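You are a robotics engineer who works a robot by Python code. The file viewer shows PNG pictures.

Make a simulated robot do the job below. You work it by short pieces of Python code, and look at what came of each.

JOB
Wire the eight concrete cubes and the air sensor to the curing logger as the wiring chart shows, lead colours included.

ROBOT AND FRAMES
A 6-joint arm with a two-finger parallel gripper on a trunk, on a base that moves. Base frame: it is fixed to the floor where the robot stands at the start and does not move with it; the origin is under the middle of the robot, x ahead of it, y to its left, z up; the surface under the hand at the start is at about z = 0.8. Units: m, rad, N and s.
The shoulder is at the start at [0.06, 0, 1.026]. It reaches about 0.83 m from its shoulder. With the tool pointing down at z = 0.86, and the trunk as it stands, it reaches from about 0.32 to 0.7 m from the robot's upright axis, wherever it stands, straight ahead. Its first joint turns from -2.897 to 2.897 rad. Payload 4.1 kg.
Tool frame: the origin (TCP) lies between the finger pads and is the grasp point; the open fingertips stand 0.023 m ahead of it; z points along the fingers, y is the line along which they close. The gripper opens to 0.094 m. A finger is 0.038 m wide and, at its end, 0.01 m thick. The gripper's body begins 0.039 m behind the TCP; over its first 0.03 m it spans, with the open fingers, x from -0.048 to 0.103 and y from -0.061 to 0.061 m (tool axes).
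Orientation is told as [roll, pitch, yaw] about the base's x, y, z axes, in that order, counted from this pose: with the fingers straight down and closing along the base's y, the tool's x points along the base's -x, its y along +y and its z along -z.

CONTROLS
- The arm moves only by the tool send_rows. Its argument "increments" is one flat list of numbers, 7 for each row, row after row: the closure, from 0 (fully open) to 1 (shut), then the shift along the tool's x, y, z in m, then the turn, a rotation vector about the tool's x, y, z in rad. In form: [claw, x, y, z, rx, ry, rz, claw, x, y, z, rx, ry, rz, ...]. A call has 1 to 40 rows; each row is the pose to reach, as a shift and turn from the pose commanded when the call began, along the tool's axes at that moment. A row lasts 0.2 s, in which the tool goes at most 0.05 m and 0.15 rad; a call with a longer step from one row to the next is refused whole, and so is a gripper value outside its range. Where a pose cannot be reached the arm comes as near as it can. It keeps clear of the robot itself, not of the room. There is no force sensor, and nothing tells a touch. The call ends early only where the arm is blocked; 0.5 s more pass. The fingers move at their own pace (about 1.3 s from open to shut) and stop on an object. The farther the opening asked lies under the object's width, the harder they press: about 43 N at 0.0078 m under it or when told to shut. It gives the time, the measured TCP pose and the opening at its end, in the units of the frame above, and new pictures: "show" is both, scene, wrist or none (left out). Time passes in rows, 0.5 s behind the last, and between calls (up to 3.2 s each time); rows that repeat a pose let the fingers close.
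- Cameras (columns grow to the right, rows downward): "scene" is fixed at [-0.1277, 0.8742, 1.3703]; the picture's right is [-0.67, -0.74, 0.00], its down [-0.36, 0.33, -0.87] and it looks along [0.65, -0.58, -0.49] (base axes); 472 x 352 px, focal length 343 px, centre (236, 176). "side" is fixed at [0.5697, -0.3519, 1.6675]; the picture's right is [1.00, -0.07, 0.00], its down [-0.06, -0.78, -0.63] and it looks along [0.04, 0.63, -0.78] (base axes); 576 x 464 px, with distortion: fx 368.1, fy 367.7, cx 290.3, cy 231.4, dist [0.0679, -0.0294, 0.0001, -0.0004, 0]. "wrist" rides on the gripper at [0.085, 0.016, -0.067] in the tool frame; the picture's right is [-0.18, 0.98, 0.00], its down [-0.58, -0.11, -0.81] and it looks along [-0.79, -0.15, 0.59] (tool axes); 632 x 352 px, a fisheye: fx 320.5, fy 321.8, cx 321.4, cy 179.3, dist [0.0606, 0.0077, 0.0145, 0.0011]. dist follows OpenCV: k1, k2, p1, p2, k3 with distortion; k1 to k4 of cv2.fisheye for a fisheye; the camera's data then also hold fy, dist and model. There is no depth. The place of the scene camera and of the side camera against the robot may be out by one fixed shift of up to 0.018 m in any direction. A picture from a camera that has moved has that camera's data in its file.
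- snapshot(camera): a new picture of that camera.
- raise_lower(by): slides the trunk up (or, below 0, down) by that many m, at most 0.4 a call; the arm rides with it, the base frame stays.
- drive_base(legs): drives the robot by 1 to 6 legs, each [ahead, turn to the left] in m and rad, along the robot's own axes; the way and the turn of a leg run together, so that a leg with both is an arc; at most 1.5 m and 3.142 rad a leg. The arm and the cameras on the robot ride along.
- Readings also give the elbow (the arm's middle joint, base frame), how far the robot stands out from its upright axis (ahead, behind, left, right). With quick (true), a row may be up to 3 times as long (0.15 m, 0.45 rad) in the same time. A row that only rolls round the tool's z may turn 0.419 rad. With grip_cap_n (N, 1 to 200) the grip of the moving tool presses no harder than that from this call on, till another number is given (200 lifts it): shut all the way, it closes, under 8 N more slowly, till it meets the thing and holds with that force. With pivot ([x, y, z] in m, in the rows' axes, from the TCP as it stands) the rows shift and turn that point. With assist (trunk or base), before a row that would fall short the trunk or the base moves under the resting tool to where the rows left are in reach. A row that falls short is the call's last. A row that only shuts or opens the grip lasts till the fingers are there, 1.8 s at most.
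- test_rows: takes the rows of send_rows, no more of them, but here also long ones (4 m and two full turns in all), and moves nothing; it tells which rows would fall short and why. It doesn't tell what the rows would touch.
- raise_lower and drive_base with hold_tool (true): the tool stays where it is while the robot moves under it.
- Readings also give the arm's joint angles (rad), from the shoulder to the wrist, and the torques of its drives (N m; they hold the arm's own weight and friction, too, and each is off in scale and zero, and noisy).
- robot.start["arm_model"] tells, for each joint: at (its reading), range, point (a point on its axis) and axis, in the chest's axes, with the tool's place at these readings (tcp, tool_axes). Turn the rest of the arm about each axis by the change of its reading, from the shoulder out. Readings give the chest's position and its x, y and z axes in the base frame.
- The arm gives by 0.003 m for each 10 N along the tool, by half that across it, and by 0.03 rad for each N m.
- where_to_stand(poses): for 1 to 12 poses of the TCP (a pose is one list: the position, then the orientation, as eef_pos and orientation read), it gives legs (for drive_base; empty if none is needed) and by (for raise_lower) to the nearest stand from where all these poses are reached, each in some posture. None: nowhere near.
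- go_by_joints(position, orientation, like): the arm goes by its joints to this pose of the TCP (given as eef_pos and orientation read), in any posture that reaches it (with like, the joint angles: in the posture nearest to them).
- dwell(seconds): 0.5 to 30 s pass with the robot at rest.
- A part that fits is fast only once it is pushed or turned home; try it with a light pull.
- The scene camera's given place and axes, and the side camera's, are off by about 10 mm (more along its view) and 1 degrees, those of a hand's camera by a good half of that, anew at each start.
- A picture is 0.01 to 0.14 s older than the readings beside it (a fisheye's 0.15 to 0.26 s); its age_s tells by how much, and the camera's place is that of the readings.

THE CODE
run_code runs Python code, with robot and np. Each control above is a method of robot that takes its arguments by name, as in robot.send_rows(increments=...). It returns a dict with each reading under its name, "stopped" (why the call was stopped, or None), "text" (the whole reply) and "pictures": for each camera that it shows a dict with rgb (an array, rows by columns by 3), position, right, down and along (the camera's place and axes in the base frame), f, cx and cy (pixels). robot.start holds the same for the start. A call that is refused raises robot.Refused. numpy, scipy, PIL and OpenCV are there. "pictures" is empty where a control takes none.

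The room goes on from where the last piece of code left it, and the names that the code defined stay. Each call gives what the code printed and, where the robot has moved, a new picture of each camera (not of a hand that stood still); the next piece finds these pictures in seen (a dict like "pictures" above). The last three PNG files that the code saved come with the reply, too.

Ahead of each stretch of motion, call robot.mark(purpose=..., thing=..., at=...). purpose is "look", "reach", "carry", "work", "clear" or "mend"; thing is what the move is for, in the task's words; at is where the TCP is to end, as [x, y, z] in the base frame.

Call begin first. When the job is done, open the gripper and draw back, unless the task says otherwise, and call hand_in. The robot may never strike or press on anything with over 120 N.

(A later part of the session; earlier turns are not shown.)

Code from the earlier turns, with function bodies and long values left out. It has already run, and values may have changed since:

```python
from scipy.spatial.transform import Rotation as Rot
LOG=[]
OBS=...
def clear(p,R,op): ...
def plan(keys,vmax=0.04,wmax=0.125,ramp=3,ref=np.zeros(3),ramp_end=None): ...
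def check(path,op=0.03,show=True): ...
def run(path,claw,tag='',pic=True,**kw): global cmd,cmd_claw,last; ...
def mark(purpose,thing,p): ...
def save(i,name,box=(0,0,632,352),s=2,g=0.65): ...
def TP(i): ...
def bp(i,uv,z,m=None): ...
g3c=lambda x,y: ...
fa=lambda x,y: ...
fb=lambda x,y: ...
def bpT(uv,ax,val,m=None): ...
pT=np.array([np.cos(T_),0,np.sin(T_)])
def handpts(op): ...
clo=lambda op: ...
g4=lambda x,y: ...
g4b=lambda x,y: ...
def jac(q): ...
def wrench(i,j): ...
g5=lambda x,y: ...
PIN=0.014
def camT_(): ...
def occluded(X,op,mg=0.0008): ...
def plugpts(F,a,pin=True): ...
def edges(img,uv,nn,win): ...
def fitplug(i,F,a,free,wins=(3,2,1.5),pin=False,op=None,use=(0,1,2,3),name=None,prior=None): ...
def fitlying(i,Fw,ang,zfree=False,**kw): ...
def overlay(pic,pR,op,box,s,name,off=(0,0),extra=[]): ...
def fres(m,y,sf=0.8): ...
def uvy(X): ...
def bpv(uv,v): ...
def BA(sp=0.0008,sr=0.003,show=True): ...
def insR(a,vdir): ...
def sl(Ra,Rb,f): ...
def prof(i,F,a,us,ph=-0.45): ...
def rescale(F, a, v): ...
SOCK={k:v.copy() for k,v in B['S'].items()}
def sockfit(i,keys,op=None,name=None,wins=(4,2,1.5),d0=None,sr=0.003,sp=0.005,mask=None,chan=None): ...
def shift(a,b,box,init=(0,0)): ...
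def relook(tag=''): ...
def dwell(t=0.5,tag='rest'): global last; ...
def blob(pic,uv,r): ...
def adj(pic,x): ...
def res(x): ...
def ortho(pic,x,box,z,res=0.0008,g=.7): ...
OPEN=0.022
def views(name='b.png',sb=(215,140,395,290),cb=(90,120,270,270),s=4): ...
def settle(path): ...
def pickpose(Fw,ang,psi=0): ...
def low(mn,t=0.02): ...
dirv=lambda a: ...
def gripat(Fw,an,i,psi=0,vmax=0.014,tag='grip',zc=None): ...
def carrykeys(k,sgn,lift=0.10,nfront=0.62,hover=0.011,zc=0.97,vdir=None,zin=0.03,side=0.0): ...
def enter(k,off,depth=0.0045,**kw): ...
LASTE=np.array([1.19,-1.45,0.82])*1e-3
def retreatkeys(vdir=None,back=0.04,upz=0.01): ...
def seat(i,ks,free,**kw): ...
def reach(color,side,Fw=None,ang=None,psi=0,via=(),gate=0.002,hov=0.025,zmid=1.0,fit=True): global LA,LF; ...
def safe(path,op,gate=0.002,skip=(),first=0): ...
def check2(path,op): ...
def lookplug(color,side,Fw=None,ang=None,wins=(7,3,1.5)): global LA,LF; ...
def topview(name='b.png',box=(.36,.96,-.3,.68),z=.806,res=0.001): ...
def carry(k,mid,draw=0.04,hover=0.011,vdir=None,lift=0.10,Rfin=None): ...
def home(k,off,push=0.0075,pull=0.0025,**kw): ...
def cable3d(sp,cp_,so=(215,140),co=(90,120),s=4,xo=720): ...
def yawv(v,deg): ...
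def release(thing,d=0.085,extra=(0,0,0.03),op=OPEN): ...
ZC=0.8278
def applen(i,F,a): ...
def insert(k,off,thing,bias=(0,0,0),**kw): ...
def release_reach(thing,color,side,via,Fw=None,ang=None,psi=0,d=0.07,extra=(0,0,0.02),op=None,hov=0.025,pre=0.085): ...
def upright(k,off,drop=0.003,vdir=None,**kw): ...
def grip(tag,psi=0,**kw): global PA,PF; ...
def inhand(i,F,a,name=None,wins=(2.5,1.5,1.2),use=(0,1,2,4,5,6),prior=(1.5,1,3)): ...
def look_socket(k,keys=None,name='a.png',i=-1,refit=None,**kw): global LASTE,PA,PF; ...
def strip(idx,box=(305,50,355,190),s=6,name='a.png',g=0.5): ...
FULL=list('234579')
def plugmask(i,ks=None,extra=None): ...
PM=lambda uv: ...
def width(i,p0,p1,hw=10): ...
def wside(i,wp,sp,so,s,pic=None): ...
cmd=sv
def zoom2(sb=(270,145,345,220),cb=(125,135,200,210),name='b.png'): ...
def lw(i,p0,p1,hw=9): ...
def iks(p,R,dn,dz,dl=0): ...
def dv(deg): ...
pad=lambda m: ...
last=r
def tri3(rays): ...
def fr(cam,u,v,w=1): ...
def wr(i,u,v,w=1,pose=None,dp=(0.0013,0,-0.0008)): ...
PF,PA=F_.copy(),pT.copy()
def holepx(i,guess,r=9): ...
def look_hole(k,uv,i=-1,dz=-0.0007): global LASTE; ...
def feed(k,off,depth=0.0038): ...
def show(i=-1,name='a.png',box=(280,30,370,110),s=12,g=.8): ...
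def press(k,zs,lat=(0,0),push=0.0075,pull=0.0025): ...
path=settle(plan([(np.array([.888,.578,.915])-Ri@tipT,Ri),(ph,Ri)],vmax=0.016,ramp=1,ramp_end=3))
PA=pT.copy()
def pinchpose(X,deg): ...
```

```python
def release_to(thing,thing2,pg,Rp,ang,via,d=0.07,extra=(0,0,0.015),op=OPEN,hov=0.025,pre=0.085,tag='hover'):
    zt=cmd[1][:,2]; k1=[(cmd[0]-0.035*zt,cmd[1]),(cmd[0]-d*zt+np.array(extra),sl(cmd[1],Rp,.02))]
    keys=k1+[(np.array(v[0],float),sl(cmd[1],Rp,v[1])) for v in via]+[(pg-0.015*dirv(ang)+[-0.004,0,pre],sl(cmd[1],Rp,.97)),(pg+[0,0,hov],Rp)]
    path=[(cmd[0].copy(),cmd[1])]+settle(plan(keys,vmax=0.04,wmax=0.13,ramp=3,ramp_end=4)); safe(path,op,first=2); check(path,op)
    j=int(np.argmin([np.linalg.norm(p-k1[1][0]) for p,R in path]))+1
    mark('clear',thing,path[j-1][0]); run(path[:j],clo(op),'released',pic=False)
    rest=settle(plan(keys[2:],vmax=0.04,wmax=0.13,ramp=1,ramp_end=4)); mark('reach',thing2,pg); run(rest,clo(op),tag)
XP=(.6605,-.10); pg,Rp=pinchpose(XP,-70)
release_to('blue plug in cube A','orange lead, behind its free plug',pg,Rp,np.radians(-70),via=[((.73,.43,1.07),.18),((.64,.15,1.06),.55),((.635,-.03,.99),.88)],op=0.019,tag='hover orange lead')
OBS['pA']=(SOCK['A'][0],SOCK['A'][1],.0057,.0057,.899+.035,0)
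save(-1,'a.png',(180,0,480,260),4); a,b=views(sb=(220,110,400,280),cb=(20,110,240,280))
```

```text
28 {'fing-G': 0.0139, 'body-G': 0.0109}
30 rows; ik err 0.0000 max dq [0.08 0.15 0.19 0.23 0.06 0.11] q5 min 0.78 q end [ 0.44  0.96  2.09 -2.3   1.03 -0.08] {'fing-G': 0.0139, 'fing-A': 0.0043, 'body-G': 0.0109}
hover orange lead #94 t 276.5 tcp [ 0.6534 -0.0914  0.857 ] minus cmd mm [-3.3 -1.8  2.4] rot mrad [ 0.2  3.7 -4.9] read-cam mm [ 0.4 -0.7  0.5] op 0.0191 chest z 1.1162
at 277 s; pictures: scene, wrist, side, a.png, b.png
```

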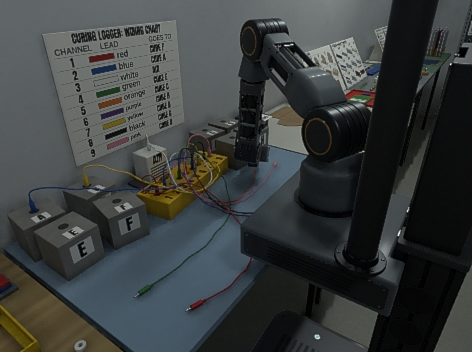

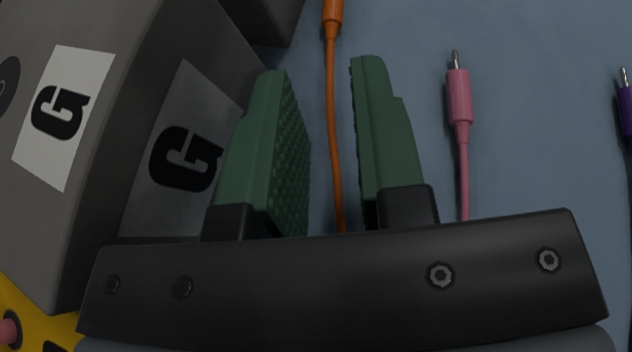

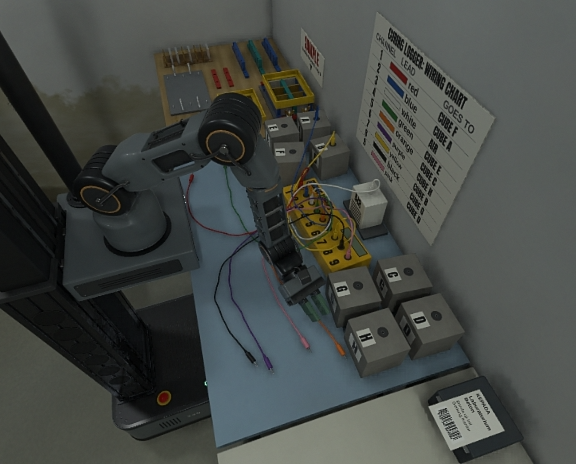

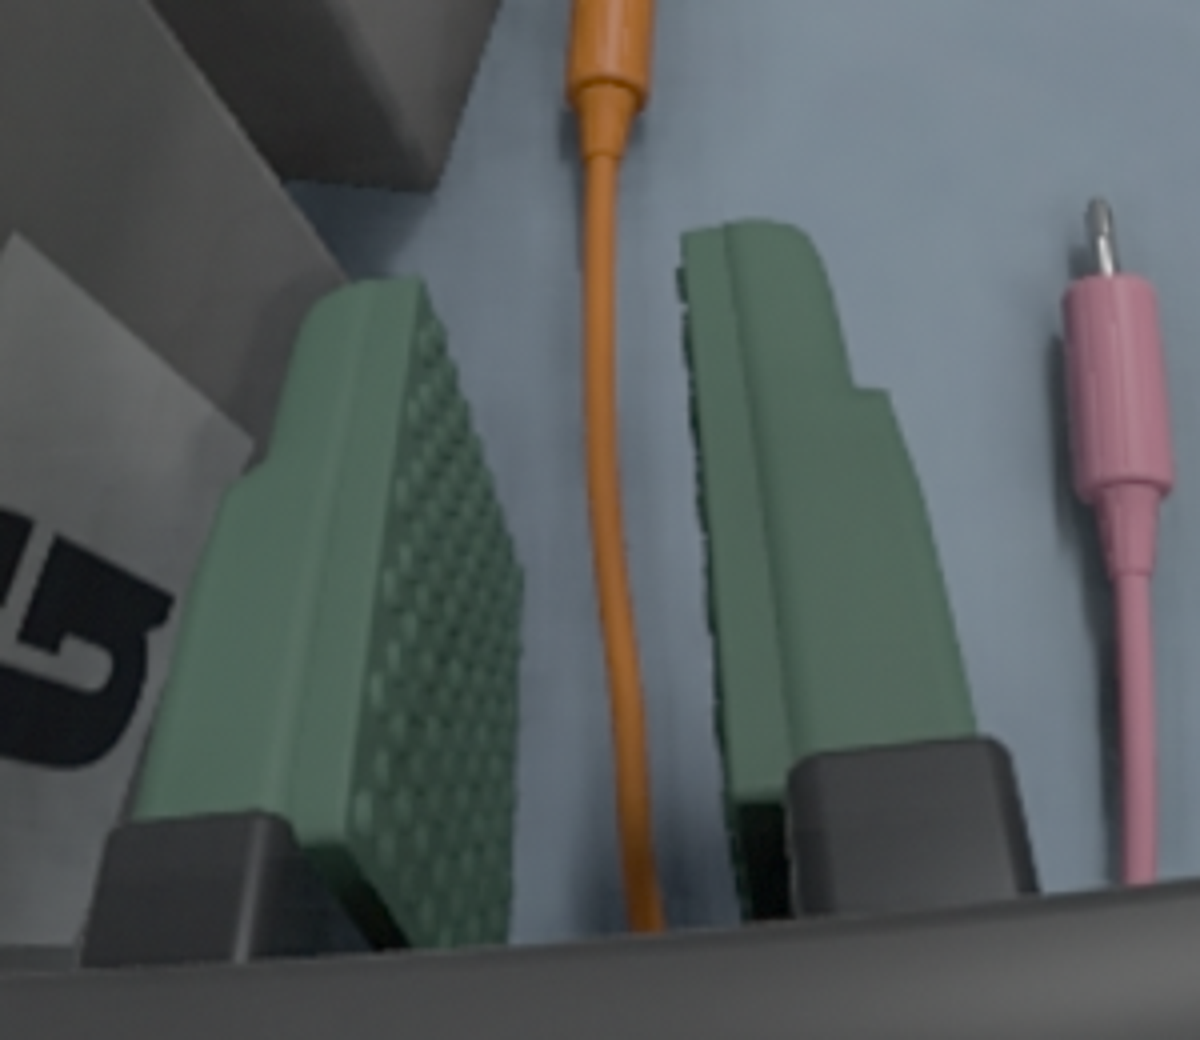

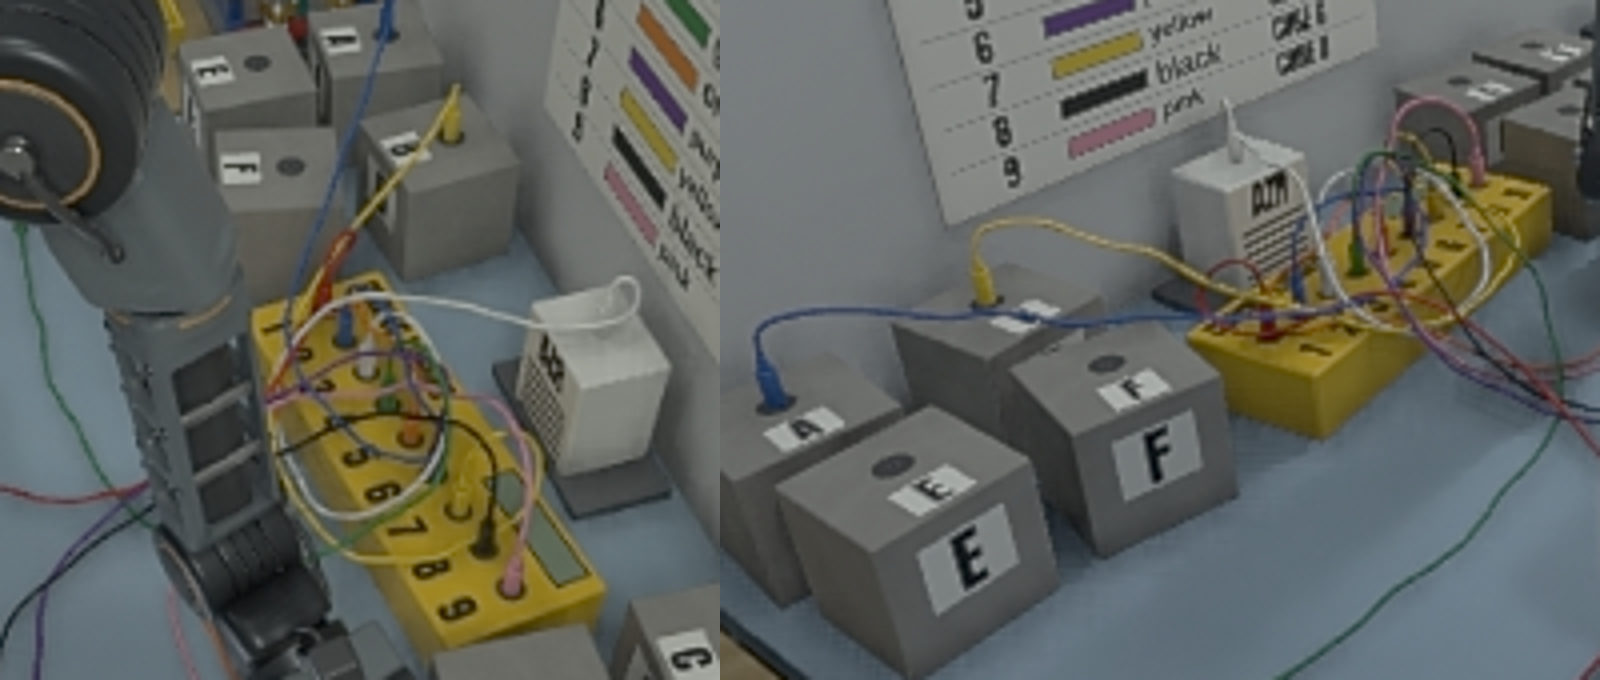

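```python
X=bp(94,np.array([(329.5,100),(331,130),(334,160.)]),.8025); print(X)
t=(X[0]-X[2])[:2]; an=np.arctan2(t[1],t[0]); t/=np.linalg.norm(t); Xc=X[1,:2]+t*((np.array(XP)-X[1,:2])@t); print(Xc,np.degrees(an))
an=np.radians(-70); gripat(Xc+0.021*dirv(an)[:2],an,94,tag='pinch orange',zc=ZC-0.0018)
print(last['opening'])
if last['opening']>0.0012:
    p0,R0_=cmd; Rn=Rot.from_euler('z',-2,degrees=True).as_matrix()@R0_
    path=settle(plan([(p0+[-0.010,0.014,0.005],R0_),(p0+[-0.034,0.046,0.004],Rn)],vmax=0.016,ramp=2,ramp_end=2)); safe(path,0.004,gate=0.0)
    mark('work','orange lead, drawn clear of cube H',path[-1][0]); run(path,1.0,'drawn'); save(-1,'a.png',(180,0,480,260),4); a,b=topview('b.png',box=(.54,.80,-.28,.12),res=0.0005)
```

```text
[[ 0.6712008  -0.1296965   0.8025    ]
 [ 0.66649293 -0.11449584  0.8025    ]
 [ 0.66130106 -0.10027717  0.8025    ]]
[ 0.6615016  -0.09966296] -71.40167999332918
pinch orange #95 t 278.4 tcp [ 0.6594 -0.0887  0.8261] minus cmd mm [-1.7 -1.2  0.1] rot mrad [ 0.8  1.1 -2.1] read-cam mm [-0.7 -0.4  1.5] op 0.0014 chest z 1.1162
tq [  0.69 -15.74  -0.05  -2.34  -0.01   0.84  -0.02] before [  0.64 -15.14  -0.08  -2.75  -0.15   0.94   0.01]
0.0014
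7 rows; ik err 0.0000 max dq [0.03 0.01 0.04 0.03 0.02 0.03] q5 min 1.05 q end [ 0.32  1.02  2.17 -2.21  1.13  0.05] {'fing-G': 0.0192, 'fing-table': -0.0001, 'body-G': 0.0097, 'body-table': 0.0095}
Traceback (most recent call last):
  File "code135", line 7, in <module>
    path=settle(plan([(p0+[-0.010,0.014,0.005],R0_),(p0+[-0.034,0.046,0.004],Rn)],vmax=0.016,ramp=2,ramp_end=2)); safe(path,0.004,gate=0.0)
                                                                                                                  ~~~~^^^^^^^^^^^^^^^^^^^^^
  File "code52", line 18, in safe
    if bad or 'every row' not in t: raise RuntimeError((bad,t))
                                    ^^^^^^^^^^^^^^^^^^^^^^^^^^^
RuntimeError: ({'fing-table': -0.0001}, 'every row is in reach')
at 278 s; pictures: scene, wrist, side
```

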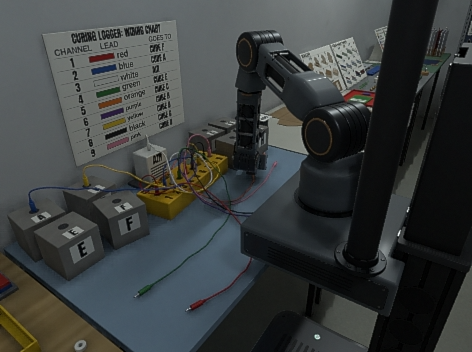

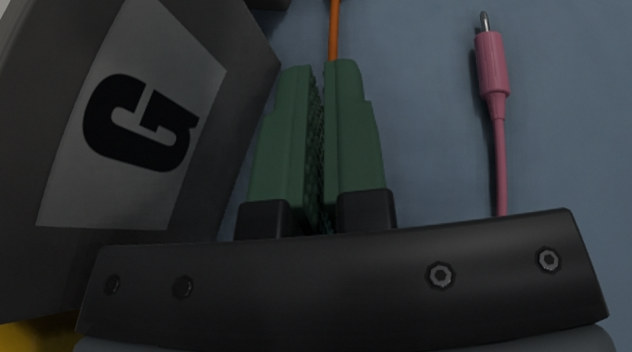

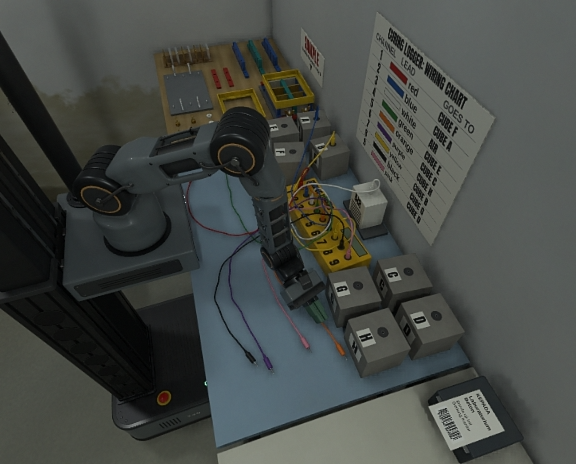

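```python
safe(path,0.004,gate=0.002,skip=('fing-table',))
mark('work','orange lead, drawn clear of cube H',path[-1][0]); run(path,1.0,'drawn'); save(-1,'a.png',(180,0,480,260),4); a,b=topview('b.png',box=(.54,.80,-.28,.12),res=0.0005)
```

```text
7 rows; ik err 0.0000 max dq [0.03 0.01 0.04 0.03 0.02 0.03] q5 min 1.05 q end [ 0.32  1.02  2.17 -2.21  1.13  0.05] {'fing-G': 0.0192, 'fing-table': -0.0001, 'body-G': 0.0097, 'body-table': 0.0095}
drawn #96 t 280.1 tcp [ 0.6262 -0.0437  0.8306] minus cmd mm [-1.  -2.1  0.6] rot mrad [-0.1 -0.4 -1. ] read-cam mm [-0.6 -0.3  0.9] op 0.0014 chest z 1.1162
at 280 s; pictures: scene, wrist, side, a.png, b.png
```

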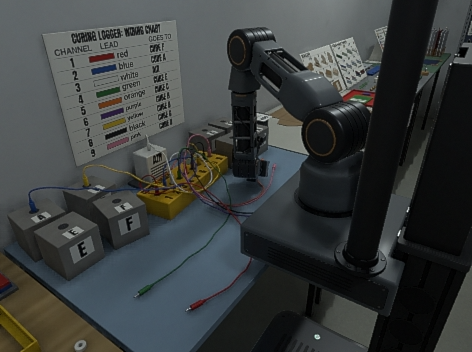

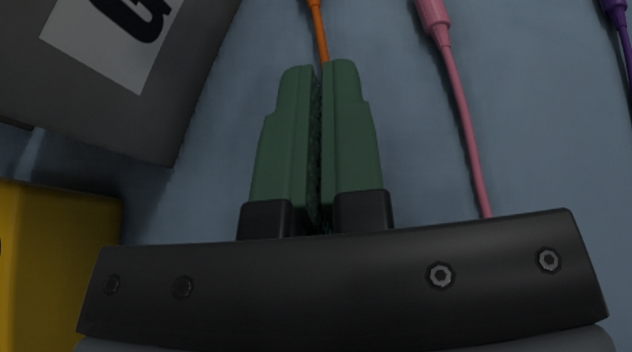

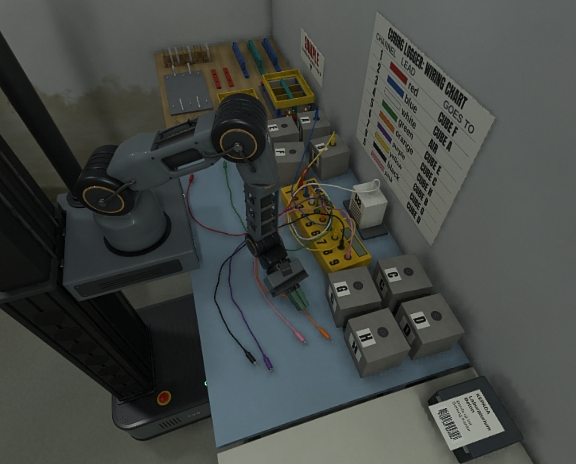

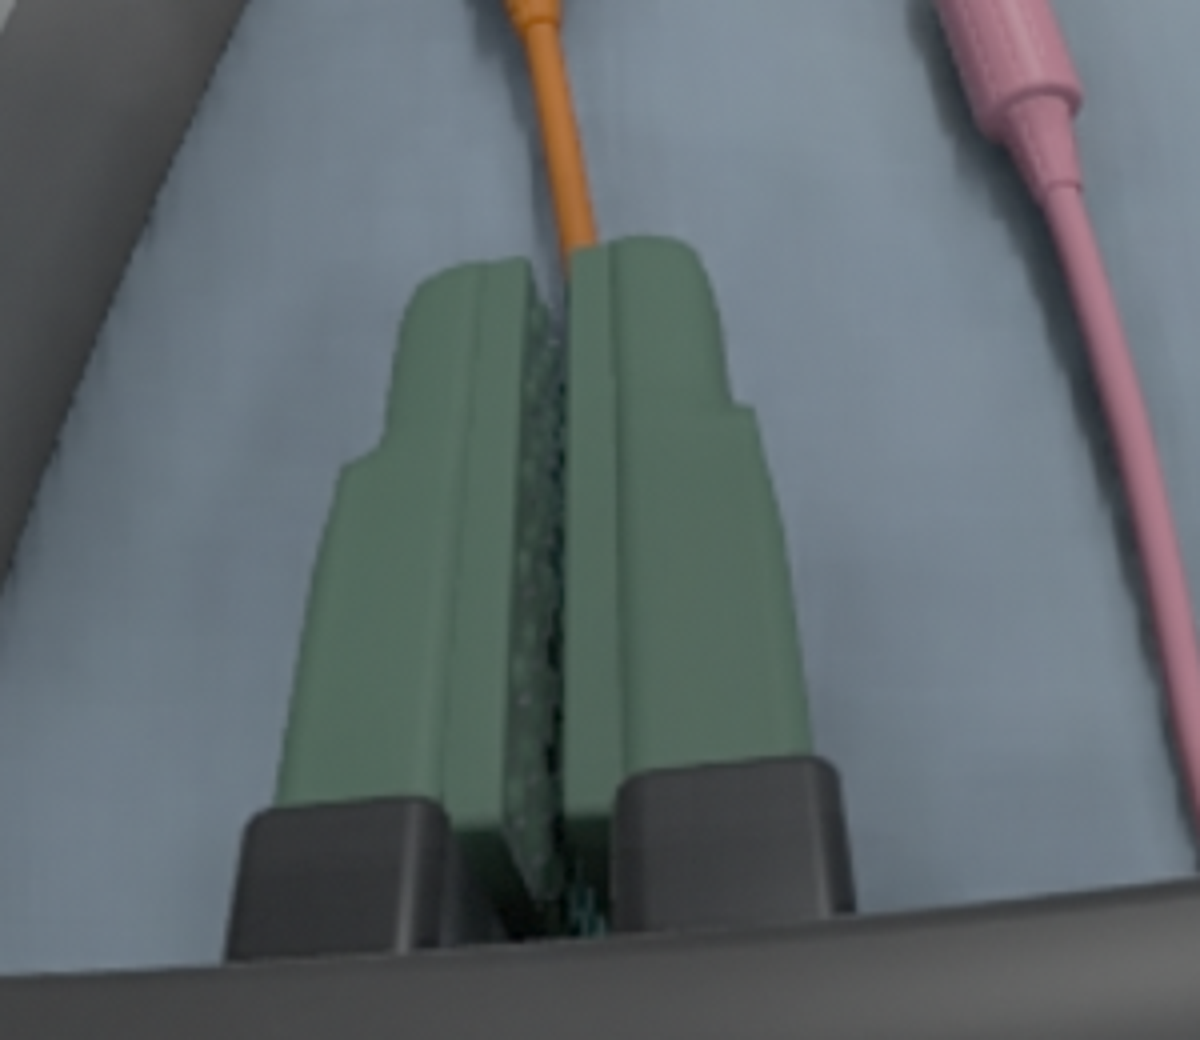

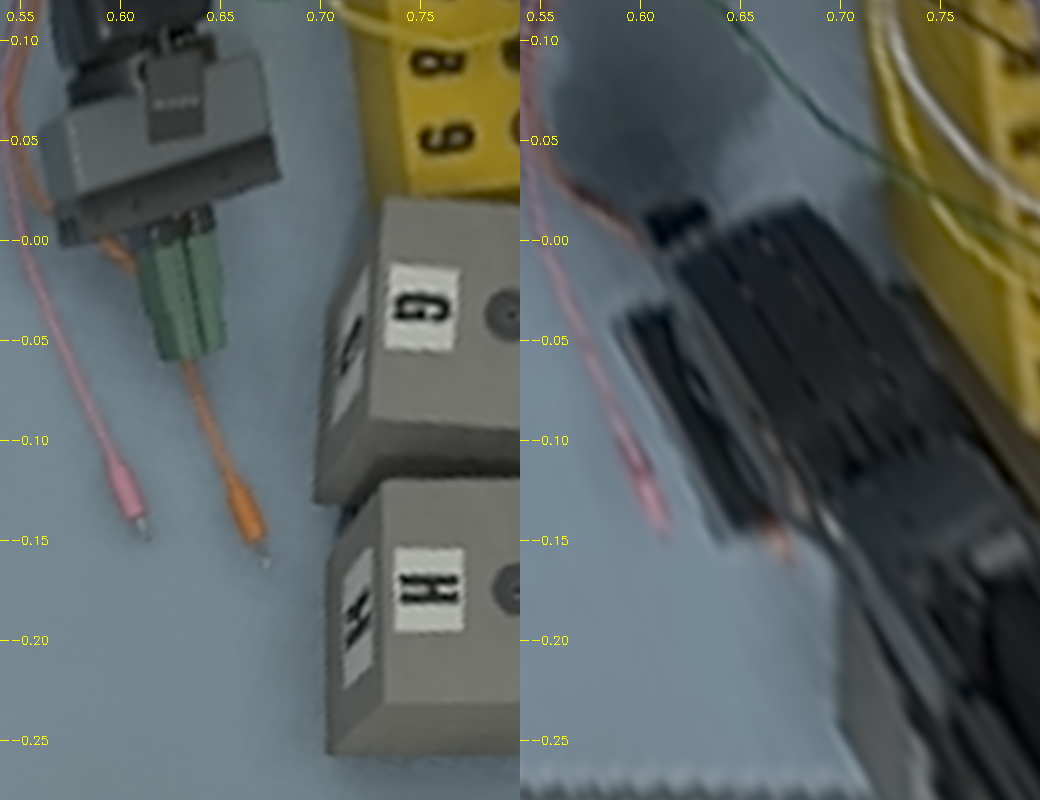

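```python
p0,R0_=cmd[0].copy(),cmd[1].copy(); p1=p0+[-0.008,0.001,-0.002]
run([(p0+[-0.004,0.0005,-0.001],R0_),(p1,R0_),(p1,R0_)],[1.0,1.0,clo(OPEN)],'laid',pic=False)
a,b=topview('b.png',box=(.54,.80,-.28,.12),res=0.0005)
```

```text
at 281 s; pictures: scene, wrist, side, b.png
```

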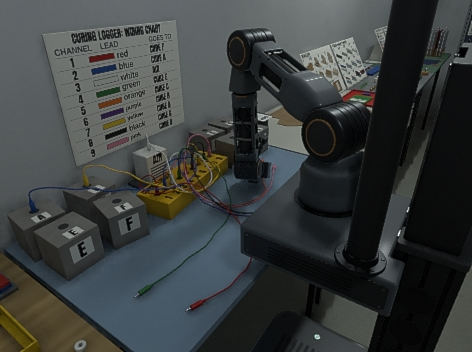

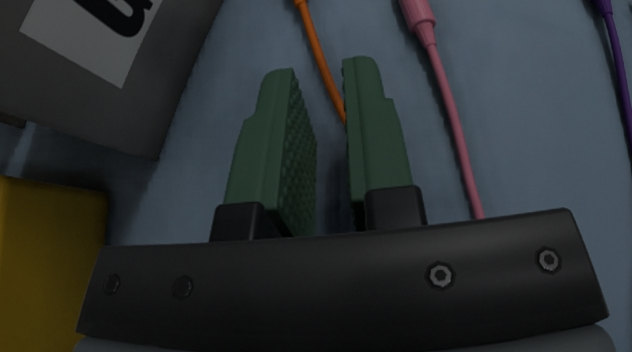

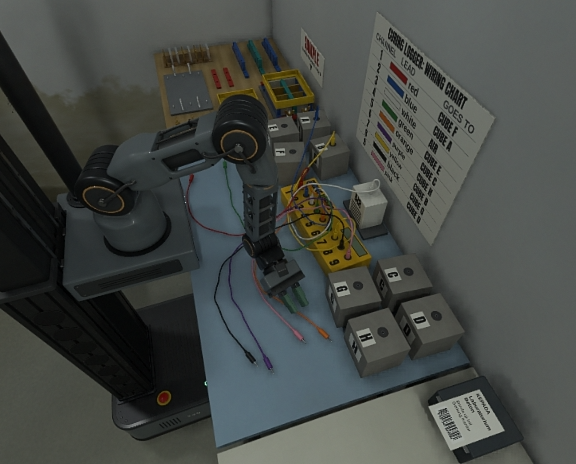

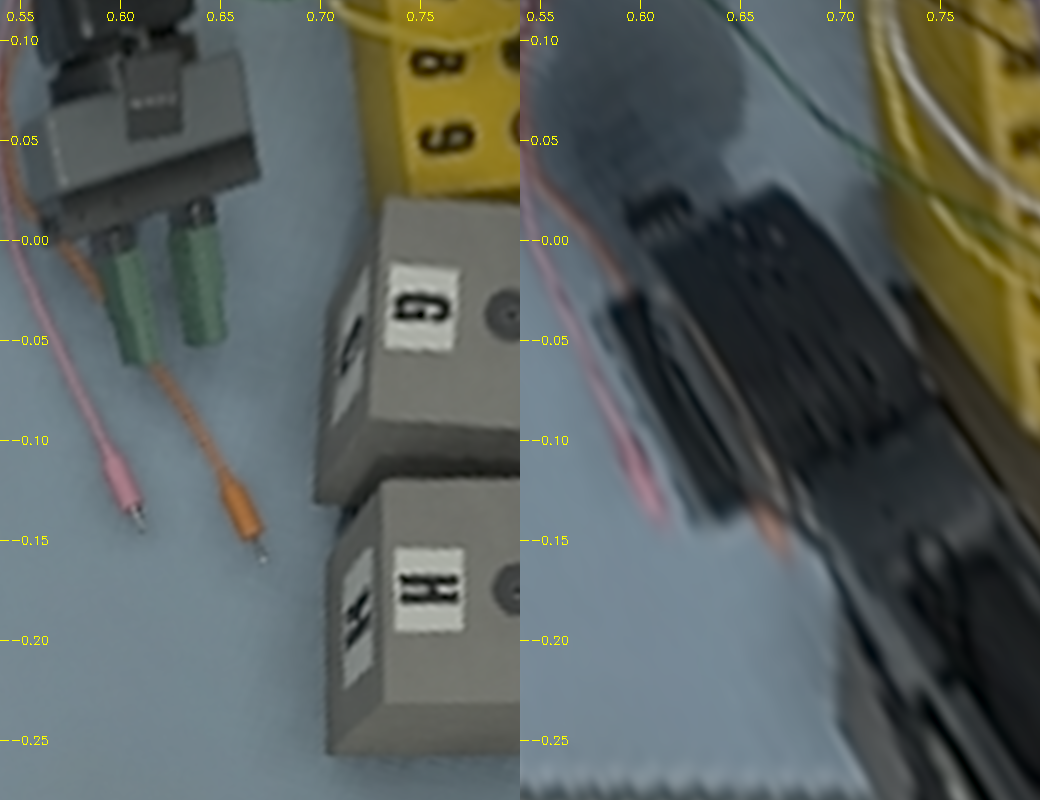

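```python
Fw=(.6655,-.147); an=np.radians(-62); pg,Rp=pickpose(Fw,an)
path=settle(plan([(cmd[0]+[0.004,-0.010,0.018],sl(cmd[1],Rp,.2)),(pg+[0,0,0.025],Rp)],vmax=0.025,ramp=1,ramp_end=3)); safe(path,OPEN,skip=('fing-table',))
mark('reach','orange lead, free plug',pg); run(path,clo(OPEN),'hover orange R'); lookplug('orange','R',Fw,an,wins=(6,3,1.5))
```

```text
7 rows; ik err 0.0000 max dq [0.07 0.04 0.03 0.1  0.03 0.03] q5 min 1.03 q end [ 0.57  0.95  2.11 -2.59  1.03 -0.05] {'fing-G': 0.0158, 'fing-table': 0.0111, 'body-G': 0.0208, 'body-table': 0.0207}
hover orange R #97 t 282.9 tcp [ 0.649  -0.1193  0.8555] minus cmd mm [-1.5 -0.5  0.9] rot mrad [ 1.2  5.7 -2.4] read-cam mm [-1.4 -1.9  0. ] op 0.0217 chest z 1.1162
plug [ 0.6678 -0.1471  0.806 ] -54.6 [[ 33.5 -49.4  -3.8]] {0: (22, -0.03), 1: (22, 0.08), 2: (16, -0.03)}
at 283 s; pictures: scene, wrist, side, a.png
```

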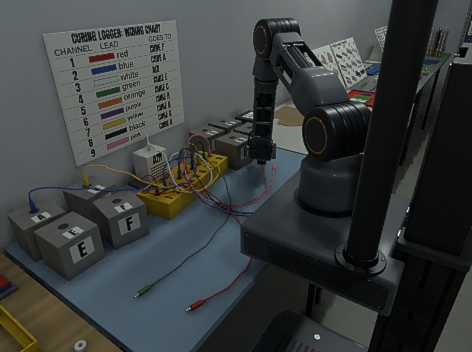

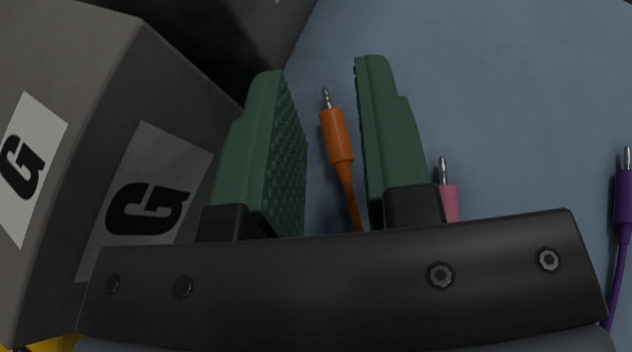

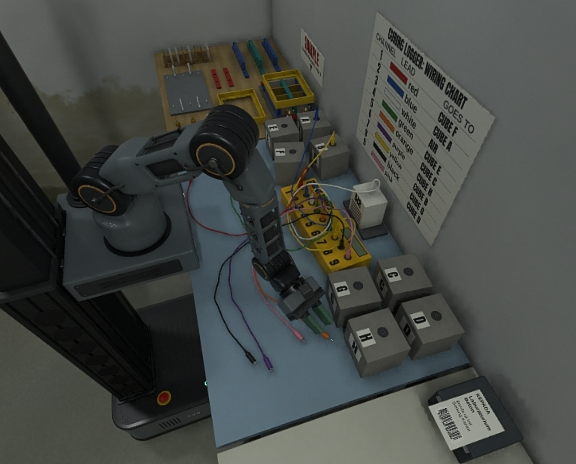

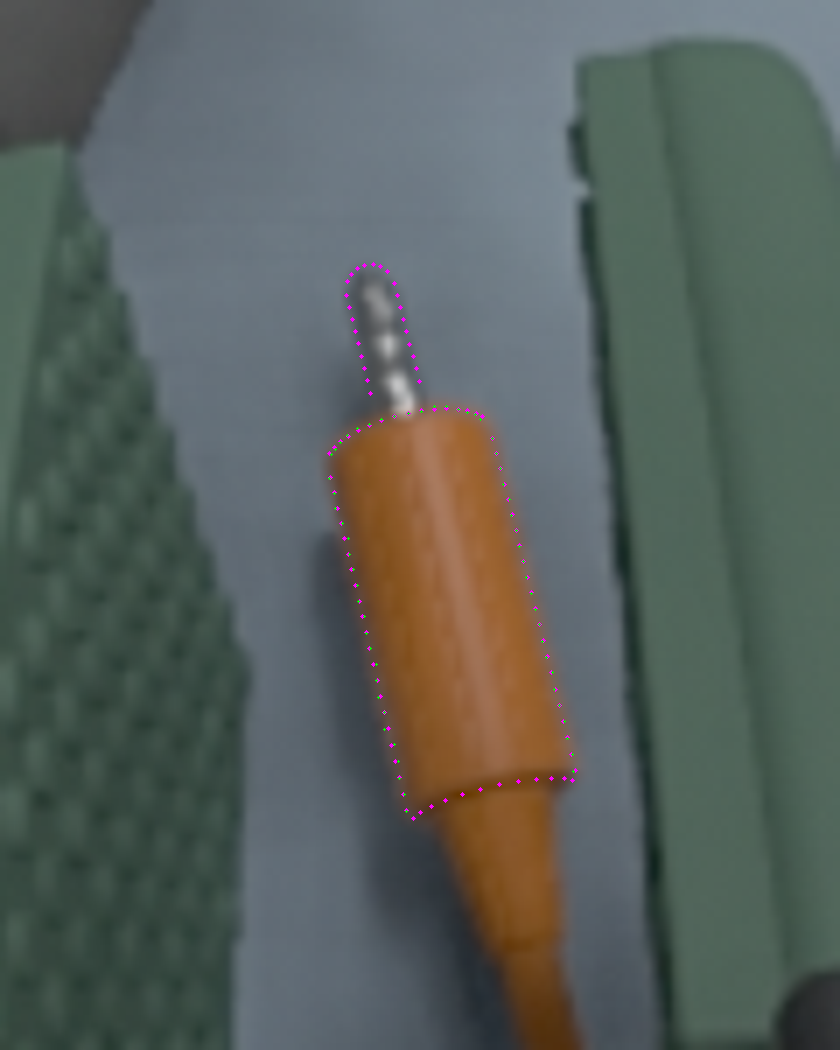

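```python
p,R=pickpose(LF,LA); print(low(clear(p,R,OPEN)),iks(p,R,0,0))
assert min(v for k,v in clear(p,R,OPEN).items() if 'table' not in k)>0.006
grip('grip orange R')
pathC,ph=carry('C',[((.70,-.145,.95),.5),((.78,-.115,.95),.88),((.855,-.093,.928),1)],draw=0.0,hover=0.009,vdir=-dv(25),lift=0.11)
safe(pathC,0.011,first=1); check(pathC,0.011); tipT=PF+PIN*PA
j=int(np.argmax([(p+R@tipT)[0]>0.83 for p,R in pathC]))
mark('carry','orange lead, plug to cube C',ph-[0,0,.023]); run(settle(pathC[:j+1]),1.0,'toward C'); print(LOG[-1]['tq'],cmd[0]+cmd[1]@tipT); a,b=views(sb=(240,160,440,330),cb=(110,100,310,270))
```

```text
{'fing-G': 0.0147, 'fing-table': 0.0017, 'body-table': 0.0113} (array([ 0.63468973,  1.03036995,  2.08674823, -2.79867581,  1.07649665, -0.00933735]), np.float64(4.334563971799736e-07))
grip orange R #98 t 284.8 tcp [ 0.6495 -0.1207  0.828 ] minus cmd mm [-1.3 -0.2  0.2] rot mrad [-1.6  7.1 -0.1] read-cam mm [-1.7 -2.6  1.3] op 0.0102 chest z 1.1162
tq [  0.53 -15.63  -0.08  -2.64  -0.01   0.91  -0.04] before [  0.64 -15.11  -0.17  -2.48  -0.13   0.92   0.04]
v -22.6
plug front u,v,y [ 30.35 -22.62   0.01] skew deg -0.14 tip [ 44.35 -22.62  -0.02] {1: (8, -0.2), 2: (9, 0.02), 5: (9, 0.05), 6: (7, -0.07)}
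[[0.676, -0.157, 0.816], [0.672, -0.155, 0.898], [0.675, -0.152, 0.934], [0.694, -0.147, 0.95], [0.717, -0.137, 0.949], [0.752, -0.123, 0.949], [0.815, -0.104, 0.943], [0.878, -0.088, 0.917], [0.893, -0.085, 0.908]]
24 {'fing-G': 0.019}
25 rows; ik err 0.0000 max dq [0.02 0.14 0.1  0.47 0.15 0.37] q5 min 0.26 q end [ 0.59  1.07  0.98  0.51  0.89 -1.29] {'fing-G': 0.0184, 'fing-C': 0.0227, 'fing-table': 0.0113, 'body-table': 0.0212}
toward C #99 t 289.3 tcp [ 0.8207 -0.1083  0.9768] minus cmd mm [-1.2 -2.9 -0.8] rot mrad [-1.1  3.  -4.5] read-cam mm [-1.5  0.4 -0.6] op 0.0102 chest z 1.1162
[  0.68 -20.05  -0.08  -7.41   0.52  -0.26  -0.05] [ 0.84219599 -0.09612547  0.93315268]
at 289 s; pictures: scene, wrist, side, a.png, b.png
```

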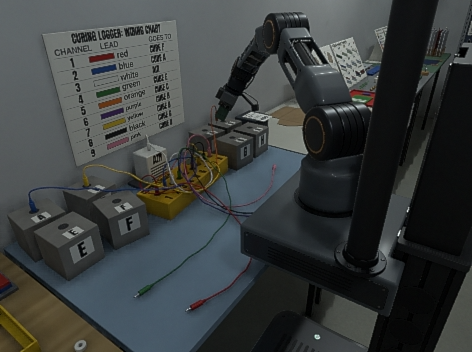

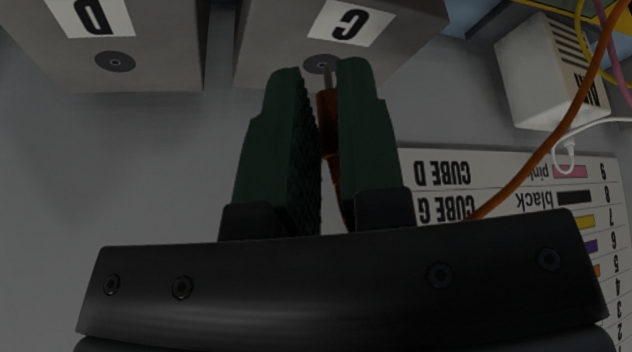

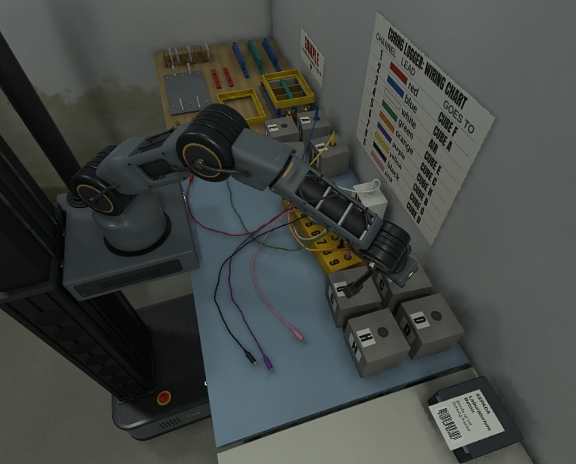

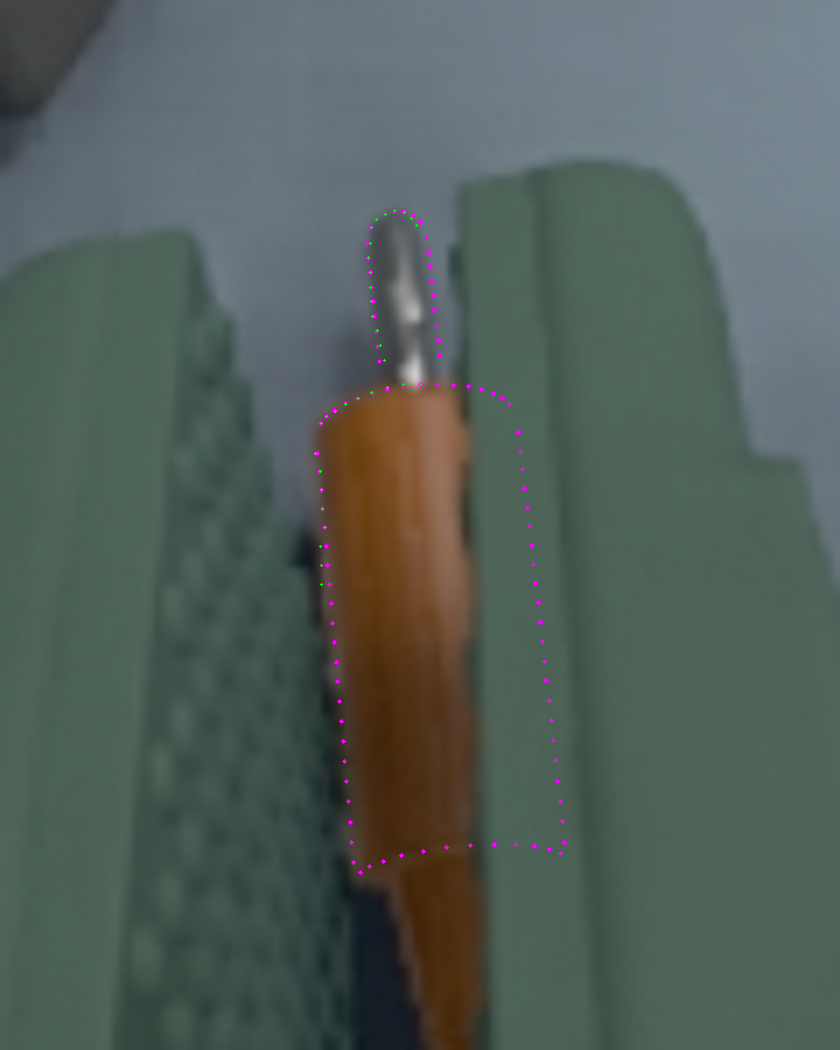

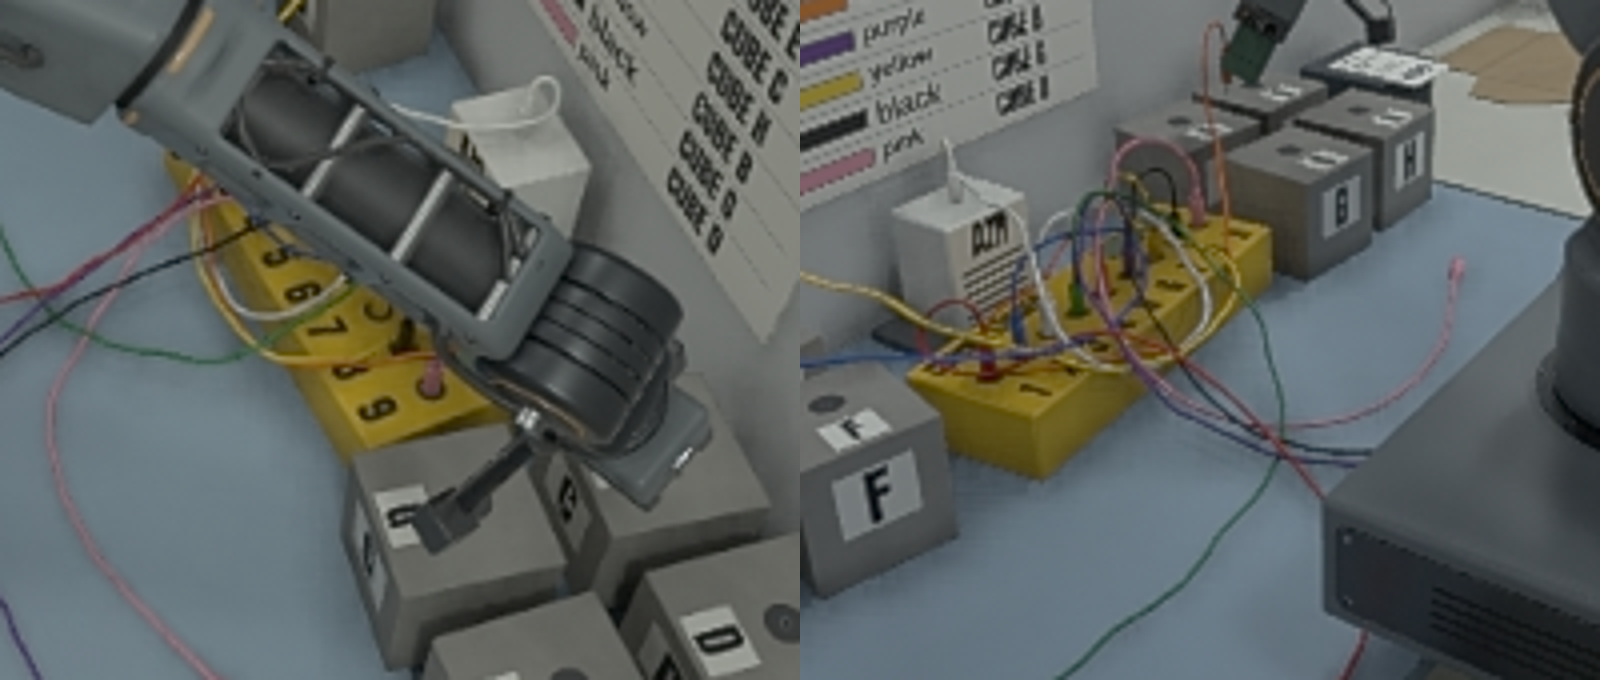

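```python
Ri=pathC[-1][1]; path=settle(plan([(np.array([.884,-.087,.916])-Ri@tipT,Ri),(ph,Ri)],vmax=0.016,ramp=1,ramp_end=3)); safe(path,0.011)
run(path,1.0,'hover C'); off=look_socket('C',keys=['C'],wins=(8,3,1.5),sp=0.002); a,b=views(sb=(240,160,440,330),cb=(110,100,310,270))
```

```text
7 rows; ik err 0.0000 max dq [0.02 0.05 0.06 0.01 0.01 0.03] q5 min 0.85 q end [ 0.59  1.08  0.97  0.51  0.89 -1.29] {'fing-C': 0.0227}
hover C #100 t 291.2 tcp [ 0.8719 -0.096   0.9527] minus cmd mm [-0.4 -1.4  0.4] rot mrad [-0.1  4.7 -1.5] read-cam mm [-1.5 -1.5  0.8] op 0.0102 chest z 1.1162
plug front u,v,y [ 30.62 -22.62  -0.14] skew deg -0.07 tip [ 44.62 -22.62  -0.16] {1: (7, -0.08), 2: (9, 0.09), 5: (9, 0.07), 6: (7, -0.36)}
 sockfit #100 d [ 0.6 -1.2 -0.5  0.6 -0.1 -0.1] {'C': (56, 0.1)}
socket-tip [-0.12  2.75 -8.59] socket-front z -22.59 pose-cmd [ 0.24 -2.6  -0.06] axis [-0.004 -0.    -1.   ] tq [  0.84 -20.87  -0.1   -8.14   0.53  -0.2   -0.06]
at 291 s; pictures: scene, wrist, side, a.png, b.png
```

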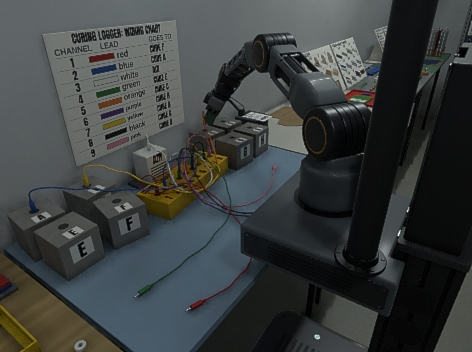

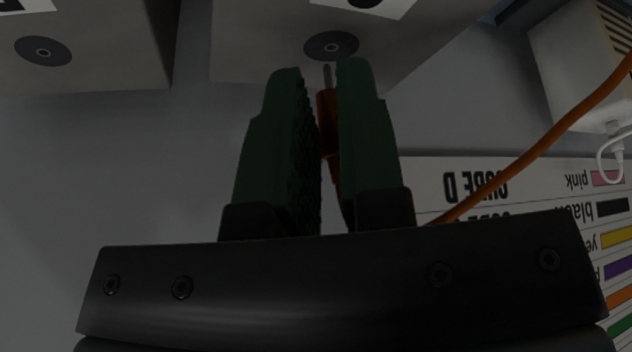

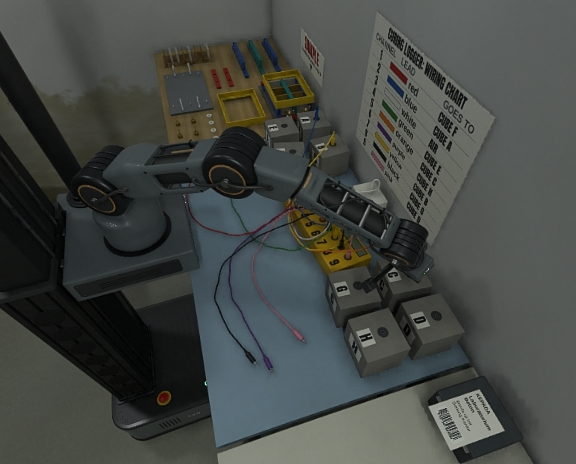

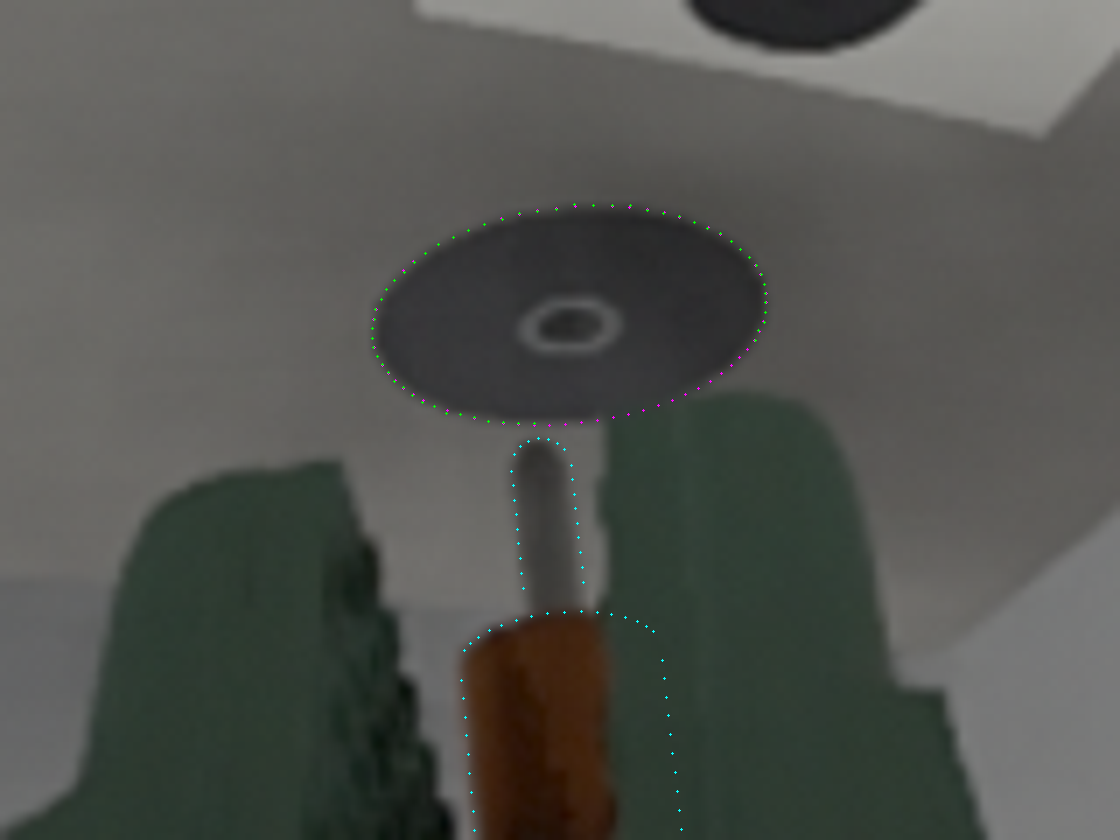

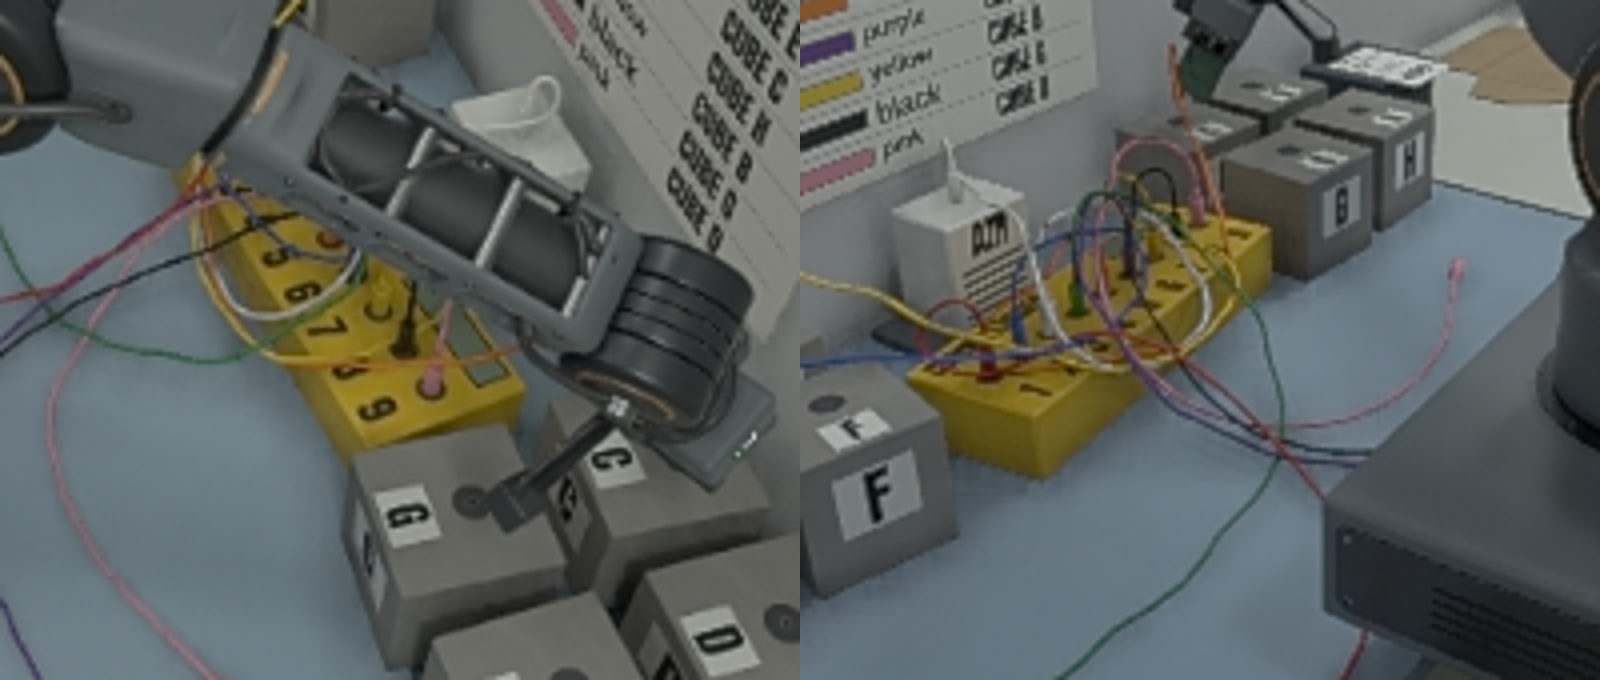

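```python
PA=pT.copy()
def insert2(k,o,thing,**kw):
    mark('work',thing,cmd[0]+o-[0,0,0.014]); e0=LASTE.copy(); feed(k,o,depth=0.005)
    p,R=TP(len(LOG)-1); d0=cmd[0]+e0*[1,.7,1]+[0,0,0.0015]-p
    off=look_socket(k,keys=[k],wins=(7,3,1.5),sp=0.003,d0=d0)
    if off[2]>0.0028 and np.hypot(*off[:2])<0.0016:
        press(k,LASTE[2]-e0[2]+off[2]-PIN,lat=off[:2]*0.4,push=0.0085,pull=0.0028)
        p,R=TP(len(LOG)-1); off=look_socket(k,keys=[k],wins=(7,3,1.5),sp=0.003,d0=SOCK[k]-R@PF-p)
    else: print('NOT ENTERED?')
    show(-1,'b.png',box=(280,45,370,125),g=.55); return off
off=insert2('C',np.array([-0.0001,0.0019,off[2]-0.0004]),'orange plug into cube C')
```

```text
enter C #101 t 292.5 tcp [ 0.8706 -0.094   0.9405] minus cmd mm [-1.6 -1.2  2.2] rot mrad [ 4.2  4.1 -1.4] read-cam mm [ 0.1 -0.5 -0.4] op 0.0102 chest z 1.1162
plug front u,v,y [ 30.66 -22.62  -0.02] skew deg 0.33 tip [ 44.66 -22.62   0.07] {1: (8, -0.12), 2: (9, 0.01), 5: (9, 0.01), 6: (3, -0.84)}
 sockfit #101 d [ 1.9 -1.4  2.  -0.3  0.1 -0. ] {'C': (24, 0.09)}
socket-tip [-0.08  0.73  1.1 ] socket-front z -12.90 pose-cmd [ 0.3  -2.65  4.2 ] axis [-0.004  0.004 -1.   ] tq [  1.21 -19.47  -0.09  -7.79   0.11  -0.69   0.01]
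NOT ENTERED?
at 292 s; pictures: scene, wrist, side, a.png, b.png
```

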